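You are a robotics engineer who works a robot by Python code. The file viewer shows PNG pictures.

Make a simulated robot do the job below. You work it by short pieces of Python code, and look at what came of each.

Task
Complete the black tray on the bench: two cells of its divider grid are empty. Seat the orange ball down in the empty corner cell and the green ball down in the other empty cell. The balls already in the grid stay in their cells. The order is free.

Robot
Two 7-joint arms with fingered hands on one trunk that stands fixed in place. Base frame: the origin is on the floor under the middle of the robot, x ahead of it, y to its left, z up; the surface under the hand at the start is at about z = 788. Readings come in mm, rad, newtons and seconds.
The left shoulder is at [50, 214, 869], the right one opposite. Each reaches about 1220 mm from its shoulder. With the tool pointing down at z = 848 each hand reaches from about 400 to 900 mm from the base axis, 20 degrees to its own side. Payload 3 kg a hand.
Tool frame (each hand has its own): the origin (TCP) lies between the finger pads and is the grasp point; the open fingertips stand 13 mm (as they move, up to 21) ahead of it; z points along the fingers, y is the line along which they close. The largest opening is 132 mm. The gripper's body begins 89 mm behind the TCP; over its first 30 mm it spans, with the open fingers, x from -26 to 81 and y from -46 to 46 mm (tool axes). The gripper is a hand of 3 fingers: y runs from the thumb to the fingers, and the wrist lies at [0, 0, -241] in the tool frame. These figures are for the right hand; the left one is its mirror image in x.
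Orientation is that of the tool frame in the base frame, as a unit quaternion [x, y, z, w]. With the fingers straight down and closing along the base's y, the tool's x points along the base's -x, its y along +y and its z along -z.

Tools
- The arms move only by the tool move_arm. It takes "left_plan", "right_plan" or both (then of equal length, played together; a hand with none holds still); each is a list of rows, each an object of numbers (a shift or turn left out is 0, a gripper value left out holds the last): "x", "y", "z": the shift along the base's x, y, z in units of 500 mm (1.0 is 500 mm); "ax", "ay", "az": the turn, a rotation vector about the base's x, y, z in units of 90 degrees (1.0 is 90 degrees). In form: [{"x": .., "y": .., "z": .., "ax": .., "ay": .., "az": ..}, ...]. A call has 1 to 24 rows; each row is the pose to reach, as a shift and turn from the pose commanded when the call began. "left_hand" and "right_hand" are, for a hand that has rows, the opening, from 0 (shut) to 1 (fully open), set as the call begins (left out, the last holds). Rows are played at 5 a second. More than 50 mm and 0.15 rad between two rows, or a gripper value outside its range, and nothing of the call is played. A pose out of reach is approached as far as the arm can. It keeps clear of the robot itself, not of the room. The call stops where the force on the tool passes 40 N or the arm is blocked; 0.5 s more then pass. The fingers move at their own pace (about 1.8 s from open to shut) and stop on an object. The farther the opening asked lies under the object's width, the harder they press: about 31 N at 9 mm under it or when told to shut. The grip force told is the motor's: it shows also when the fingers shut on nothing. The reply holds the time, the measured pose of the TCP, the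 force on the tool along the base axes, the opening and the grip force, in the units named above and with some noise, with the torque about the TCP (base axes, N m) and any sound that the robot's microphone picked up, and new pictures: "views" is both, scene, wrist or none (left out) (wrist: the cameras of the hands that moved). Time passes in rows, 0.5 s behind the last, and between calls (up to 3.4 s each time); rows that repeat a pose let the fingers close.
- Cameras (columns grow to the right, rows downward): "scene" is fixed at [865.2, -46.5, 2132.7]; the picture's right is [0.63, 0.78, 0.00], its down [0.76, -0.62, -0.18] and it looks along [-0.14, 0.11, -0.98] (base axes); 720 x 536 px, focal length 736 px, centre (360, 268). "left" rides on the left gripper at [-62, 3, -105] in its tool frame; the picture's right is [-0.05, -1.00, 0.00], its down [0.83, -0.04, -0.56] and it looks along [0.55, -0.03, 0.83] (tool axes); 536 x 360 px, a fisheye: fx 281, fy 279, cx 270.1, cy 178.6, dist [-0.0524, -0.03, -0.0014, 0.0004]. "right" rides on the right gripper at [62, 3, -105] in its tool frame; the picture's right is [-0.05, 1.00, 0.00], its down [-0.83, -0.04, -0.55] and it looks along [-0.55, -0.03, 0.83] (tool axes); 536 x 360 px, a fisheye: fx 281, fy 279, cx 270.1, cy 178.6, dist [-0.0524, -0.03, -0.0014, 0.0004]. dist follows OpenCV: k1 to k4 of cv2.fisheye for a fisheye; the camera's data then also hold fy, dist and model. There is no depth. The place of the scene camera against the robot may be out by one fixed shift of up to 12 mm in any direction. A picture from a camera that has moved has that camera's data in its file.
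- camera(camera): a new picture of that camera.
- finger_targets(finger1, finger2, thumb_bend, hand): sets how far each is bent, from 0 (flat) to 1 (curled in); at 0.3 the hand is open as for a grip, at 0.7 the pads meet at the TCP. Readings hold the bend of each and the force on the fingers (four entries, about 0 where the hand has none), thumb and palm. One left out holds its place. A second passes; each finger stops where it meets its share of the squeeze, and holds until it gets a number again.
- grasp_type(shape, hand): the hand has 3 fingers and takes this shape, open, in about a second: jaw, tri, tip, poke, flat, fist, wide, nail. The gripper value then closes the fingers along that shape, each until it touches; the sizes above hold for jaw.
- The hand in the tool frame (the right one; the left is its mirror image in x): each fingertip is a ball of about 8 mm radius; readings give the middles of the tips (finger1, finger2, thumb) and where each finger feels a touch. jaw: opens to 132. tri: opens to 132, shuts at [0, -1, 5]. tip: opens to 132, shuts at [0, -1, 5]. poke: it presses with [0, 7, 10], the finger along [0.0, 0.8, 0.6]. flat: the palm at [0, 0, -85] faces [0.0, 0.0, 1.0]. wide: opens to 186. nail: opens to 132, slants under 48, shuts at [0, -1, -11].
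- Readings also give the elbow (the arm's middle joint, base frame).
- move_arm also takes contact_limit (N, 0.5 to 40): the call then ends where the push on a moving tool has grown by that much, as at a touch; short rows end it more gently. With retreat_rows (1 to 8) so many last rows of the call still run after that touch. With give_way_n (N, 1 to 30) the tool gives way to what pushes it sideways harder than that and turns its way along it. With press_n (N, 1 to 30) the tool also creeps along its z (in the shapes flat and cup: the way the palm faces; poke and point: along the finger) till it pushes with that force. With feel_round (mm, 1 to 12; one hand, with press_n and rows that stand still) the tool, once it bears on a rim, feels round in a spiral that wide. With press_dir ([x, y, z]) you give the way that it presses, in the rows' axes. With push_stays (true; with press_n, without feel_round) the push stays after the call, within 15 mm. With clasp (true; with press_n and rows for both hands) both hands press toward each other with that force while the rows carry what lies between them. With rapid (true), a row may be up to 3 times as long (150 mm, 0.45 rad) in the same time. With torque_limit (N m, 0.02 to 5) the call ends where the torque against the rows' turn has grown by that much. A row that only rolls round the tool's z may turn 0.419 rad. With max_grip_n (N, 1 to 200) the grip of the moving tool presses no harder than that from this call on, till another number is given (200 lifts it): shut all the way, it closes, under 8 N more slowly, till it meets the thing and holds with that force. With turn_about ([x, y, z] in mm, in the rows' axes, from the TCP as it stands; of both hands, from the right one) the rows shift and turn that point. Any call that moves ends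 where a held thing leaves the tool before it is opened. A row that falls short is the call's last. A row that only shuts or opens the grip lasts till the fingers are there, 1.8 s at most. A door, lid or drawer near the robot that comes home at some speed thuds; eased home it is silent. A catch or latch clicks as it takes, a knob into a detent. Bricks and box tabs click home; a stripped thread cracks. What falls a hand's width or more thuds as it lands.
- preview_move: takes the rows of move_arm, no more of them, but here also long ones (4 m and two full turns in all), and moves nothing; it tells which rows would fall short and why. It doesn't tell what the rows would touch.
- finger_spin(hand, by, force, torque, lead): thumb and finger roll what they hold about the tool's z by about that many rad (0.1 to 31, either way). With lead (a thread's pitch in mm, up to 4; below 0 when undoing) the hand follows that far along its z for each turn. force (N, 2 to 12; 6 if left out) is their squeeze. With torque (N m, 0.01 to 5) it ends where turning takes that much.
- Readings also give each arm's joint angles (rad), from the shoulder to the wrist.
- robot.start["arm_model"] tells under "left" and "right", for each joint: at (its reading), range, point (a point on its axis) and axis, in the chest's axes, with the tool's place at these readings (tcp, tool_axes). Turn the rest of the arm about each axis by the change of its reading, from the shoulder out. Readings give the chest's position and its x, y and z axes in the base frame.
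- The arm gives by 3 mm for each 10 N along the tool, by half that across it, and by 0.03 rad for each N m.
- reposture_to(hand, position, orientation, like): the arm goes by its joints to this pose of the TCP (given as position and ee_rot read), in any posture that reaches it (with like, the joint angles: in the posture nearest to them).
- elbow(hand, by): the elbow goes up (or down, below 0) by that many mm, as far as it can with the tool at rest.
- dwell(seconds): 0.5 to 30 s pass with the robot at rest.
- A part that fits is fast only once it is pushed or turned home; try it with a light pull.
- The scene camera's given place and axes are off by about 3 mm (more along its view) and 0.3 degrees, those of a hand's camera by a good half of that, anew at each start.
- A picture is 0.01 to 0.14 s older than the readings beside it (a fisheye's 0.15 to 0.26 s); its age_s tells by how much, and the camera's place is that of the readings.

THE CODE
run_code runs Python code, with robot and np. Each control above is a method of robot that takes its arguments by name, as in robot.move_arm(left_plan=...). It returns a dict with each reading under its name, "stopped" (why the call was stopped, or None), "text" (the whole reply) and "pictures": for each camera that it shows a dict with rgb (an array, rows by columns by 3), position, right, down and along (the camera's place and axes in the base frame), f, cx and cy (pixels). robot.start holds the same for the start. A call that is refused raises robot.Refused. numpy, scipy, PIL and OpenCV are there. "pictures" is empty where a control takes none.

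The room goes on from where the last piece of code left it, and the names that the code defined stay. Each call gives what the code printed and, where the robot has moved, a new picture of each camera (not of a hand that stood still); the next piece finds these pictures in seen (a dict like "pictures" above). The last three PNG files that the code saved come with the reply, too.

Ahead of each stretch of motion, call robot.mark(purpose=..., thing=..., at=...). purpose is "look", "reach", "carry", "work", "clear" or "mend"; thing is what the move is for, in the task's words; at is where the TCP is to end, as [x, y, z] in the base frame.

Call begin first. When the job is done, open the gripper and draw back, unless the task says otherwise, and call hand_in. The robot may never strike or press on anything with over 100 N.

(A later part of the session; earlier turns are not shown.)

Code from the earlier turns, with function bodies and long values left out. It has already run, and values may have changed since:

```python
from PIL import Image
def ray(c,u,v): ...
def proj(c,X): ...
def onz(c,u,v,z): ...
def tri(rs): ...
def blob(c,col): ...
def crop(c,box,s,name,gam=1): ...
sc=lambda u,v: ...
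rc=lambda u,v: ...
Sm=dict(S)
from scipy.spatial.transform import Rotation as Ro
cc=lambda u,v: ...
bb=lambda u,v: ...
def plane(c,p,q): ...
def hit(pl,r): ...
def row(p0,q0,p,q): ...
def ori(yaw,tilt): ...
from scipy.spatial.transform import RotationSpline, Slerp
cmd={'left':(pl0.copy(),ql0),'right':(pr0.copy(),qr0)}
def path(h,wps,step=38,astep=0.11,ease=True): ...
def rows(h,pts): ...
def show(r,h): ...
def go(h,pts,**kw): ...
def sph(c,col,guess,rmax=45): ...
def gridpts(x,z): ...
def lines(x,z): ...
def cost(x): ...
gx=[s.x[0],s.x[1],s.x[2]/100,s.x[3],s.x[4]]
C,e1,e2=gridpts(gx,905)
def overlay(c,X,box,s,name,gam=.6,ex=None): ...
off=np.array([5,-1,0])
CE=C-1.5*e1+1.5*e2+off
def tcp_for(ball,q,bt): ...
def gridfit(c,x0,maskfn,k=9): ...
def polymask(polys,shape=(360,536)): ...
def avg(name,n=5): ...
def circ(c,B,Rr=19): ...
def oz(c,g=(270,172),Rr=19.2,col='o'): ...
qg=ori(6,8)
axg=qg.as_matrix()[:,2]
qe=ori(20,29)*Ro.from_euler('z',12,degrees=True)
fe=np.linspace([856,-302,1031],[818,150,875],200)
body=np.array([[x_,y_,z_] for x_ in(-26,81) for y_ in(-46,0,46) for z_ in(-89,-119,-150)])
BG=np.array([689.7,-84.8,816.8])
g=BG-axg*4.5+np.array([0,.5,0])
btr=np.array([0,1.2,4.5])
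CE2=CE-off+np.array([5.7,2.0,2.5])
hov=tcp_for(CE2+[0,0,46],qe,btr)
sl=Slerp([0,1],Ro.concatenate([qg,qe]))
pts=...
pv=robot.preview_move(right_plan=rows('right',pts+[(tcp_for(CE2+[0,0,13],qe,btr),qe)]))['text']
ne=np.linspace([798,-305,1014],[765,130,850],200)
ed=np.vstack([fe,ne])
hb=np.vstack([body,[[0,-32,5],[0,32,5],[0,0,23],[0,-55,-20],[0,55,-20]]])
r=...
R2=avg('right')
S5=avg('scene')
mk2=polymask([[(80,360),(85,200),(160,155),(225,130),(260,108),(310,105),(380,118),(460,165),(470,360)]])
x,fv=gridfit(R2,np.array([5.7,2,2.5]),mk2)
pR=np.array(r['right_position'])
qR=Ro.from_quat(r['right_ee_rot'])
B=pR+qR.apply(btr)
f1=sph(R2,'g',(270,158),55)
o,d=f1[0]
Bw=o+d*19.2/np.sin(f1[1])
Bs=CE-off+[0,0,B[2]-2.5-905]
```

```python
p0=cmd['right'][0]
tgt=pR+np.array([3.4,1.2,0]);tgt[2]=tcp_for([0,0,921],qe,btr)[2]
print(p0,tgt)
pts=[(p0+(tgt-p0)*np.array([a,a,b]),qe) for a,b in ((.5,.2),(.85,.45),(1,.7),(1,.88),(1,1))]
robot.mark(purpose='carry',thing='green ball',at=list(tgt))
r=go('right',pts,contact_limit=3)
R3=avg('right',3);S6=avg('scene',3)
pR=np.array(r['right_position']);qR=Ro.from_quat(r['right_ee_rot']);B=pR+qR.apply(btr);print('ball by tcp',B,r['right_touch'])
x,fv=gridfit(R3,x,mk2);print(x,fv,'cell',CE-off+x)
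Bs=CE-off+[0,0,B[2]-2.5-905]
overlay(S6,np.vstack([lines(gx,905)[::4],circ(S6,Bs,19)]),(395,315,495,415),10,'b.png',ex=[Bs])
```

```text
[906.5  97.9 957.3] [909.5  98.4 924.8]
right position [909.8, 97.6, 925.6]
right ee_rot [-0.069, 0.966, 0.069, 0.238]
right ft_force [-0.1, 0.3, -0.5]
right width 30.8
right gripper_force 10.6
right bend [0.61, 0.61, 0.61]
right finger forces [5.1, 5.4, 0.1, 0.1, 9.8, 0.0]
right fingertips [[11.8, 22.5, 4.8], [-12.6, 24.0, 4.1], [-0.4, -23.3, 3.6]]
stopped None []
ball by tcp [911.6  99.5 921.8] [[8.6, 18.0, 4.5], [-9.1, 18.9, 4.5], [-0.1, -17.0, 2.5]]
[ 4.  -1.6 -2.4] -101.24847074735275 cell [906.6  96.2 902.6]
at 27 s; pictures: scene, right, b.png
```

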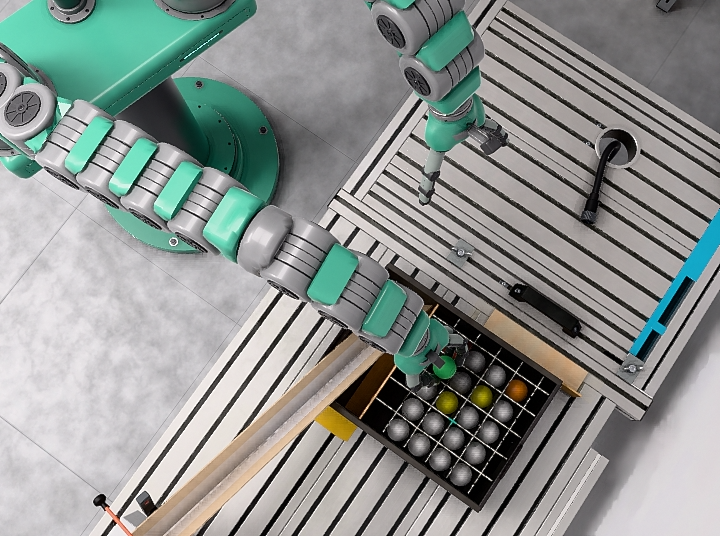

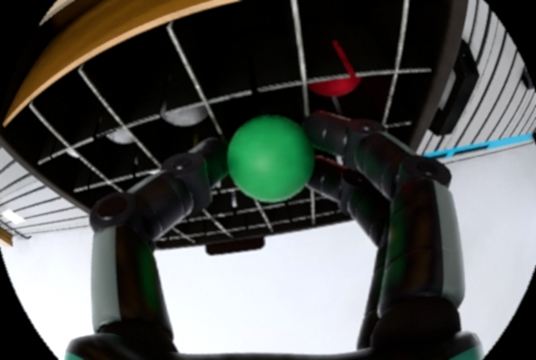

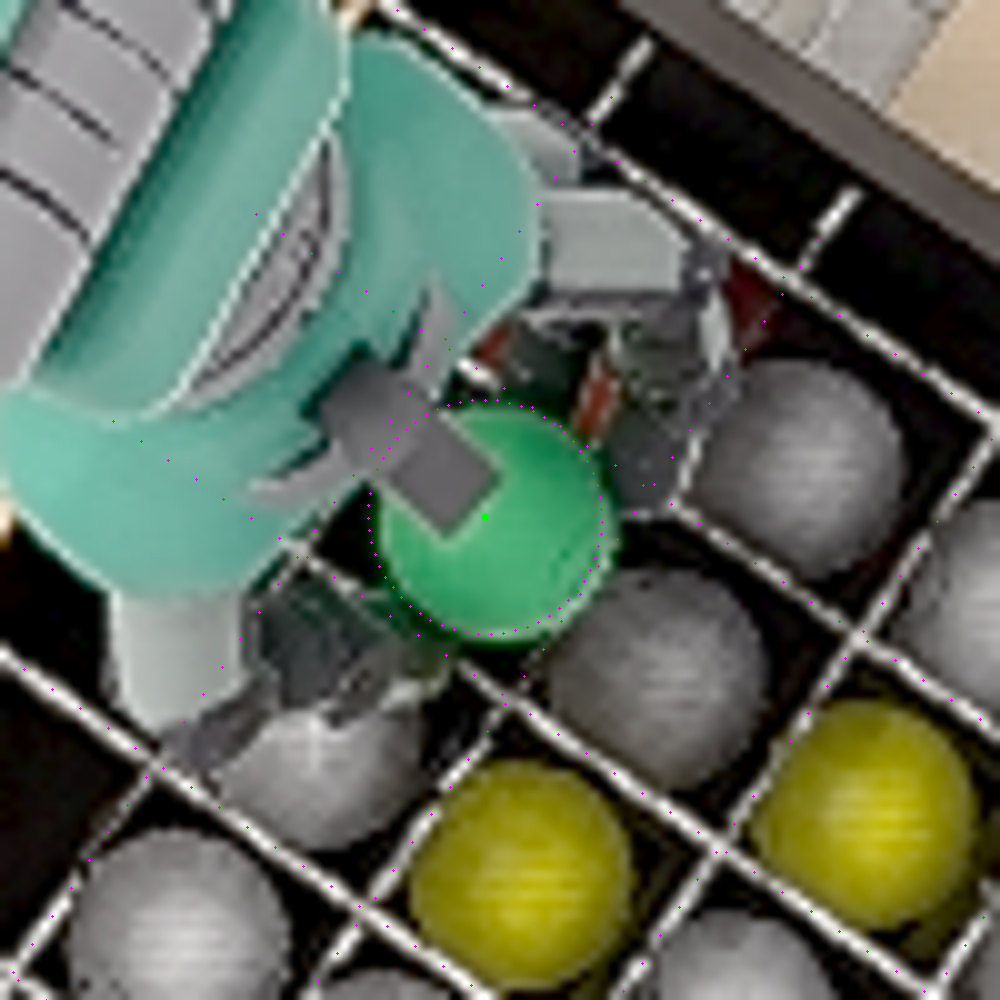

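```python
p0=cmd['right'][0];p1=p0+[-3,-1,0]
robot.mark(purpose='clear',thing='green ball',at=list(p1))
r=go('right',[(p1,qe)]*4,right_hand=0.39)
print(r['t'])
```

```text
right position [907.6, 97.3, 925.4]
right ee_rot [-0.069, 0.966, 0.069, 0.238]
right ft_force [0.1, -0.2, 0.4]
right width 50.1
right gripper_force 0.1
right bend [0.55, 0.55, 0.55]
right finger forces [0.0, 0.0, 0.1, 0.0, 0.0, 0.0]
right fingertips [[11.9, 33.3, 5.3], [-11.1, 33.4, 5.0], [0.1, -34.1, 3.3]]
stopped None []
27.9
at 28 s; pictures: scene, right
```

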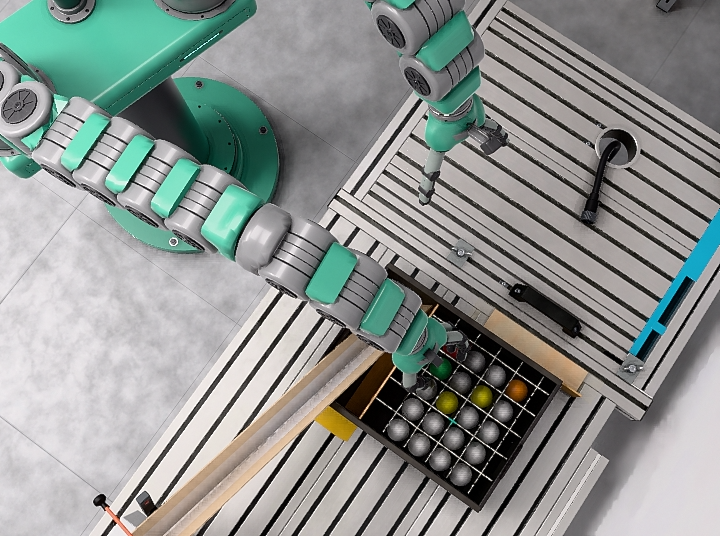

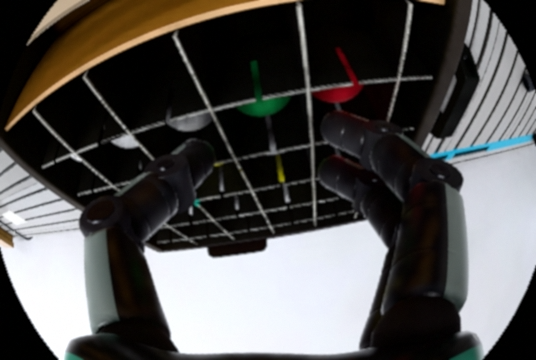

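```python
qrest=ori(12,15);sl=Slerp([0,1],Ro.concatenate([qe,qrest]))
rp=path('right',[((892,90,975),sl(0)),((800,20,1040),sl(.4)),((660,-110,1080),sl(1))],step=40)
hb2=np.vstack([body,[[0,-84,5],[0,84,5]]])
print([round(float(np.min(np.linalg.norm((p+q.apply(hb2))[:,None]-ed[None],axis=2)))) for p,q in rp])
pv=robot.preview_move(right_plan=rows('right',rp))['text'];print(pv)
if 'every row' in pv:
    robot.mark(purpose='clear',thing='green ball',at=[660,-110,1080])
    r=go('right',rp,right_hand=1.0)
    S7=avg('scene')
    X=np.vstack([circ(S7,C+(i+.5)*e1+(j+.5)*e2+[0,0,-39],19) for i in range(-2,2) for j in range(-2,3)])
    overlay(S7,X,(370,290,570,500),6,'a.png',gam=.7)
    Image.fromarray(np.abs(S7['rgb'].astype(int)-Sm['rgb']).clip(0,85).astype(np.uint8)*3).resize((1440,1072)).save('b.png')
```

```text
[65, 86, 80, 73, 74, 83, 99, 110, 119, 132, 143, 149]
every row is in reach
right fingertips at the last pose, as now bent (base frame): [[643.0, -80.0, 1072.0], [666.0, -75.0, 1079.0], [668.0, -143.0, 1076.0]]
right position [661.2, -109.8, 1080.4]
right ee_rot [-0.101, 0.986, 0.014, 0.133]
right ft_force [-0.1, 0.0, 0.2]
right width 131.8
right gripper_force 0.0
right bend [0.3, 0.3, 0.3]
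right finger forces [0.1, 0.0, 0.1, 0.1, 0.0, 0.1]
right fingertips [[11.9, 73.9, 5.0], [-12.1, 73.9, 5.3], [0.0, -74.2, 3.6]]
stopped None []
at 31 s; pictures: scene, right, a.png, b.png
```

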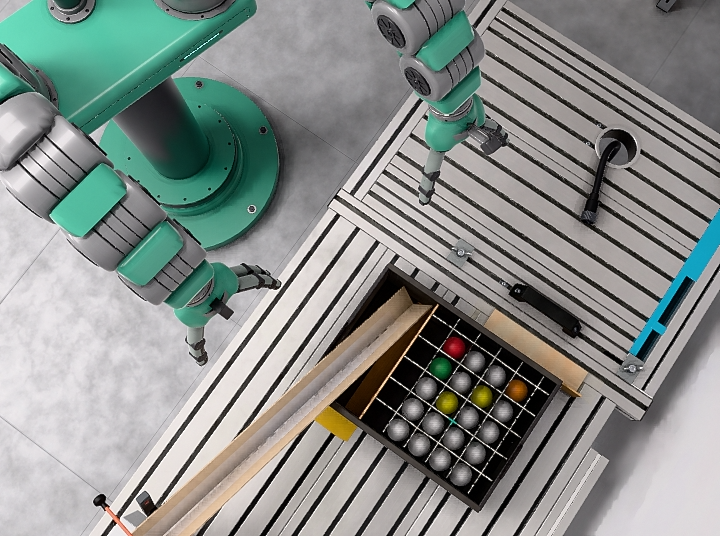

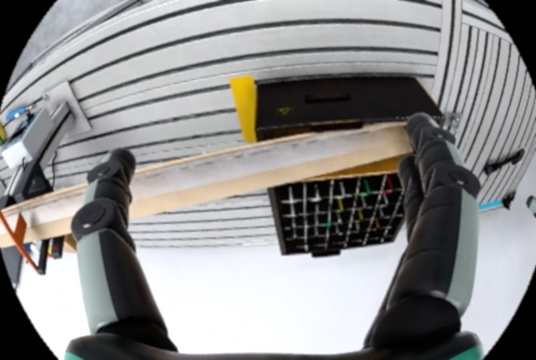

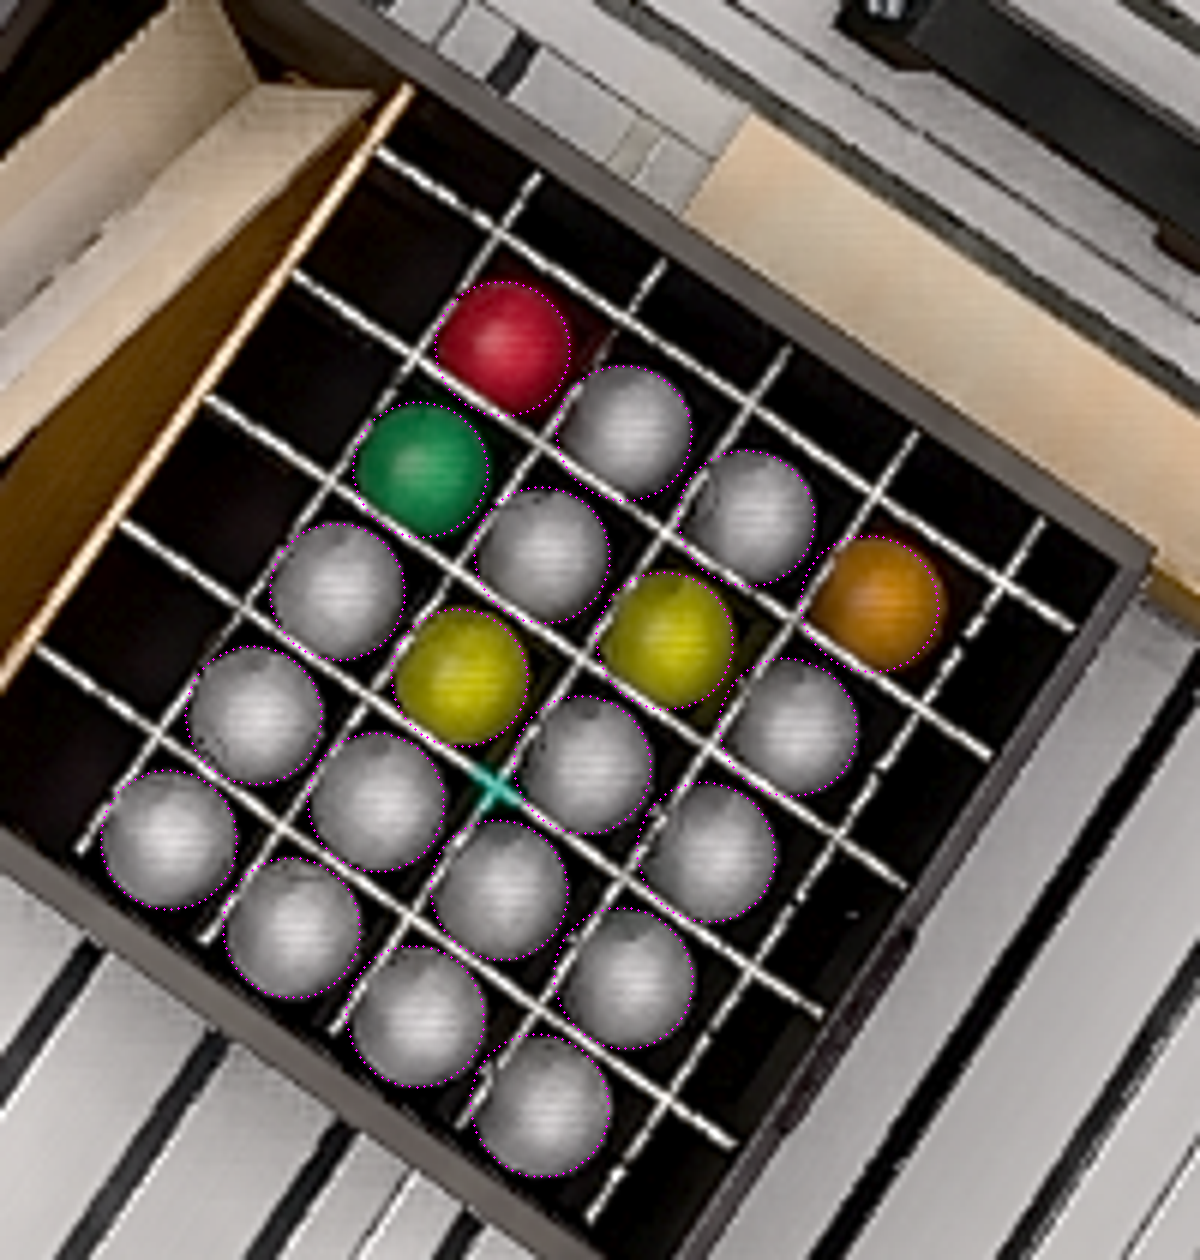

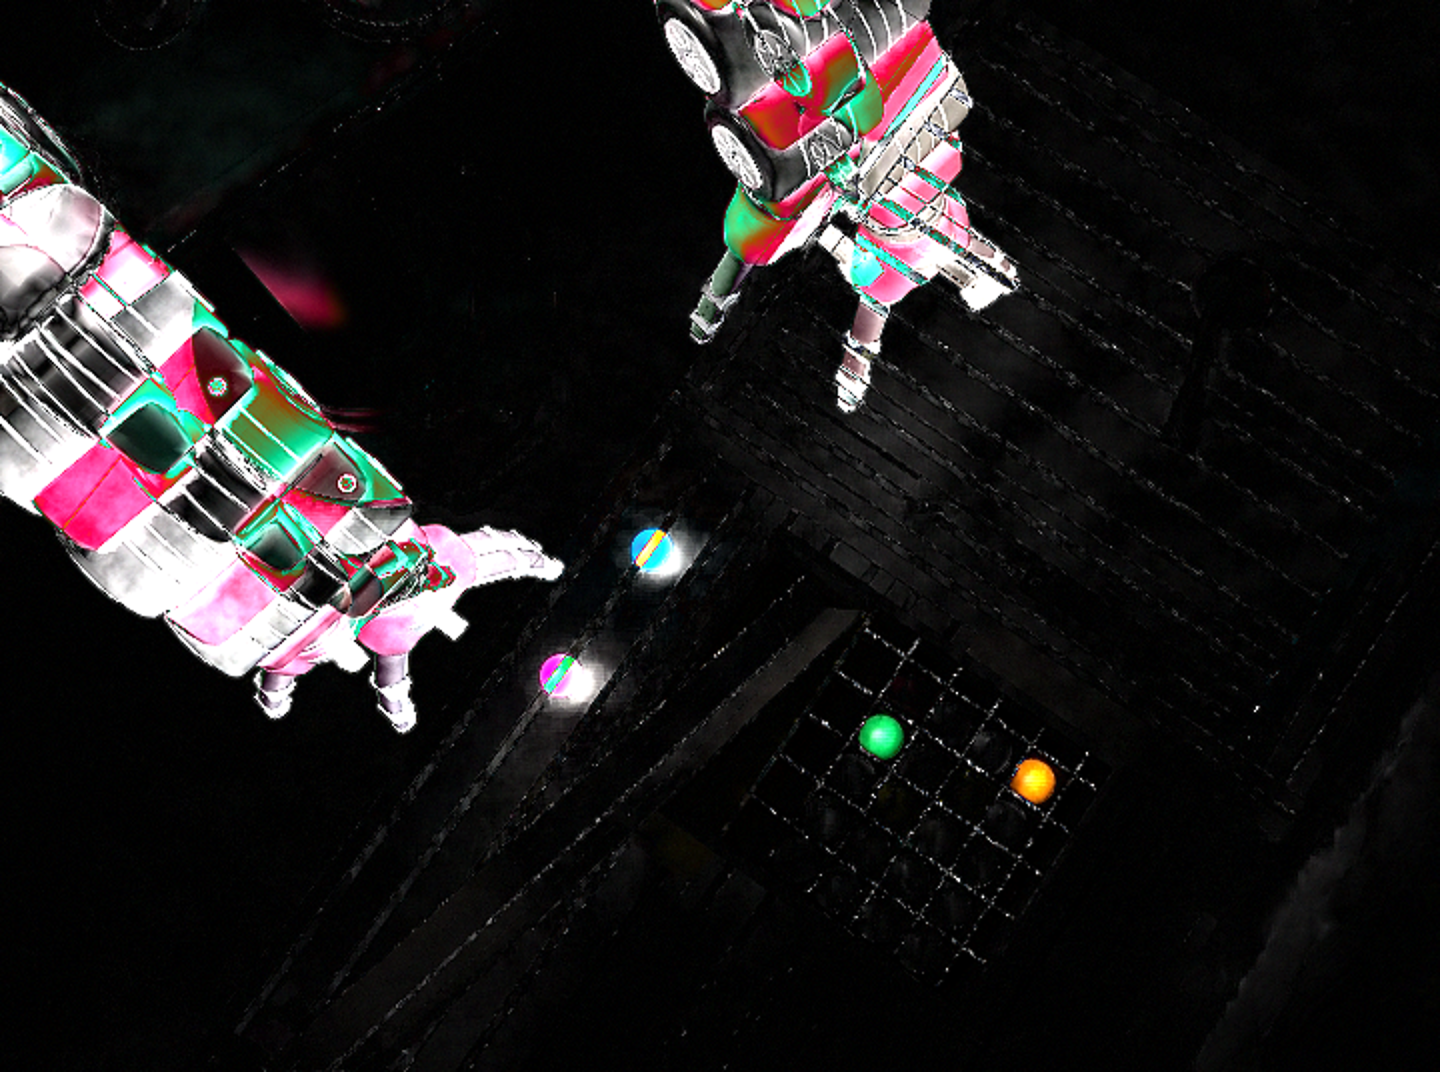

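Request:
hand_in()

```text
Handed in.
```

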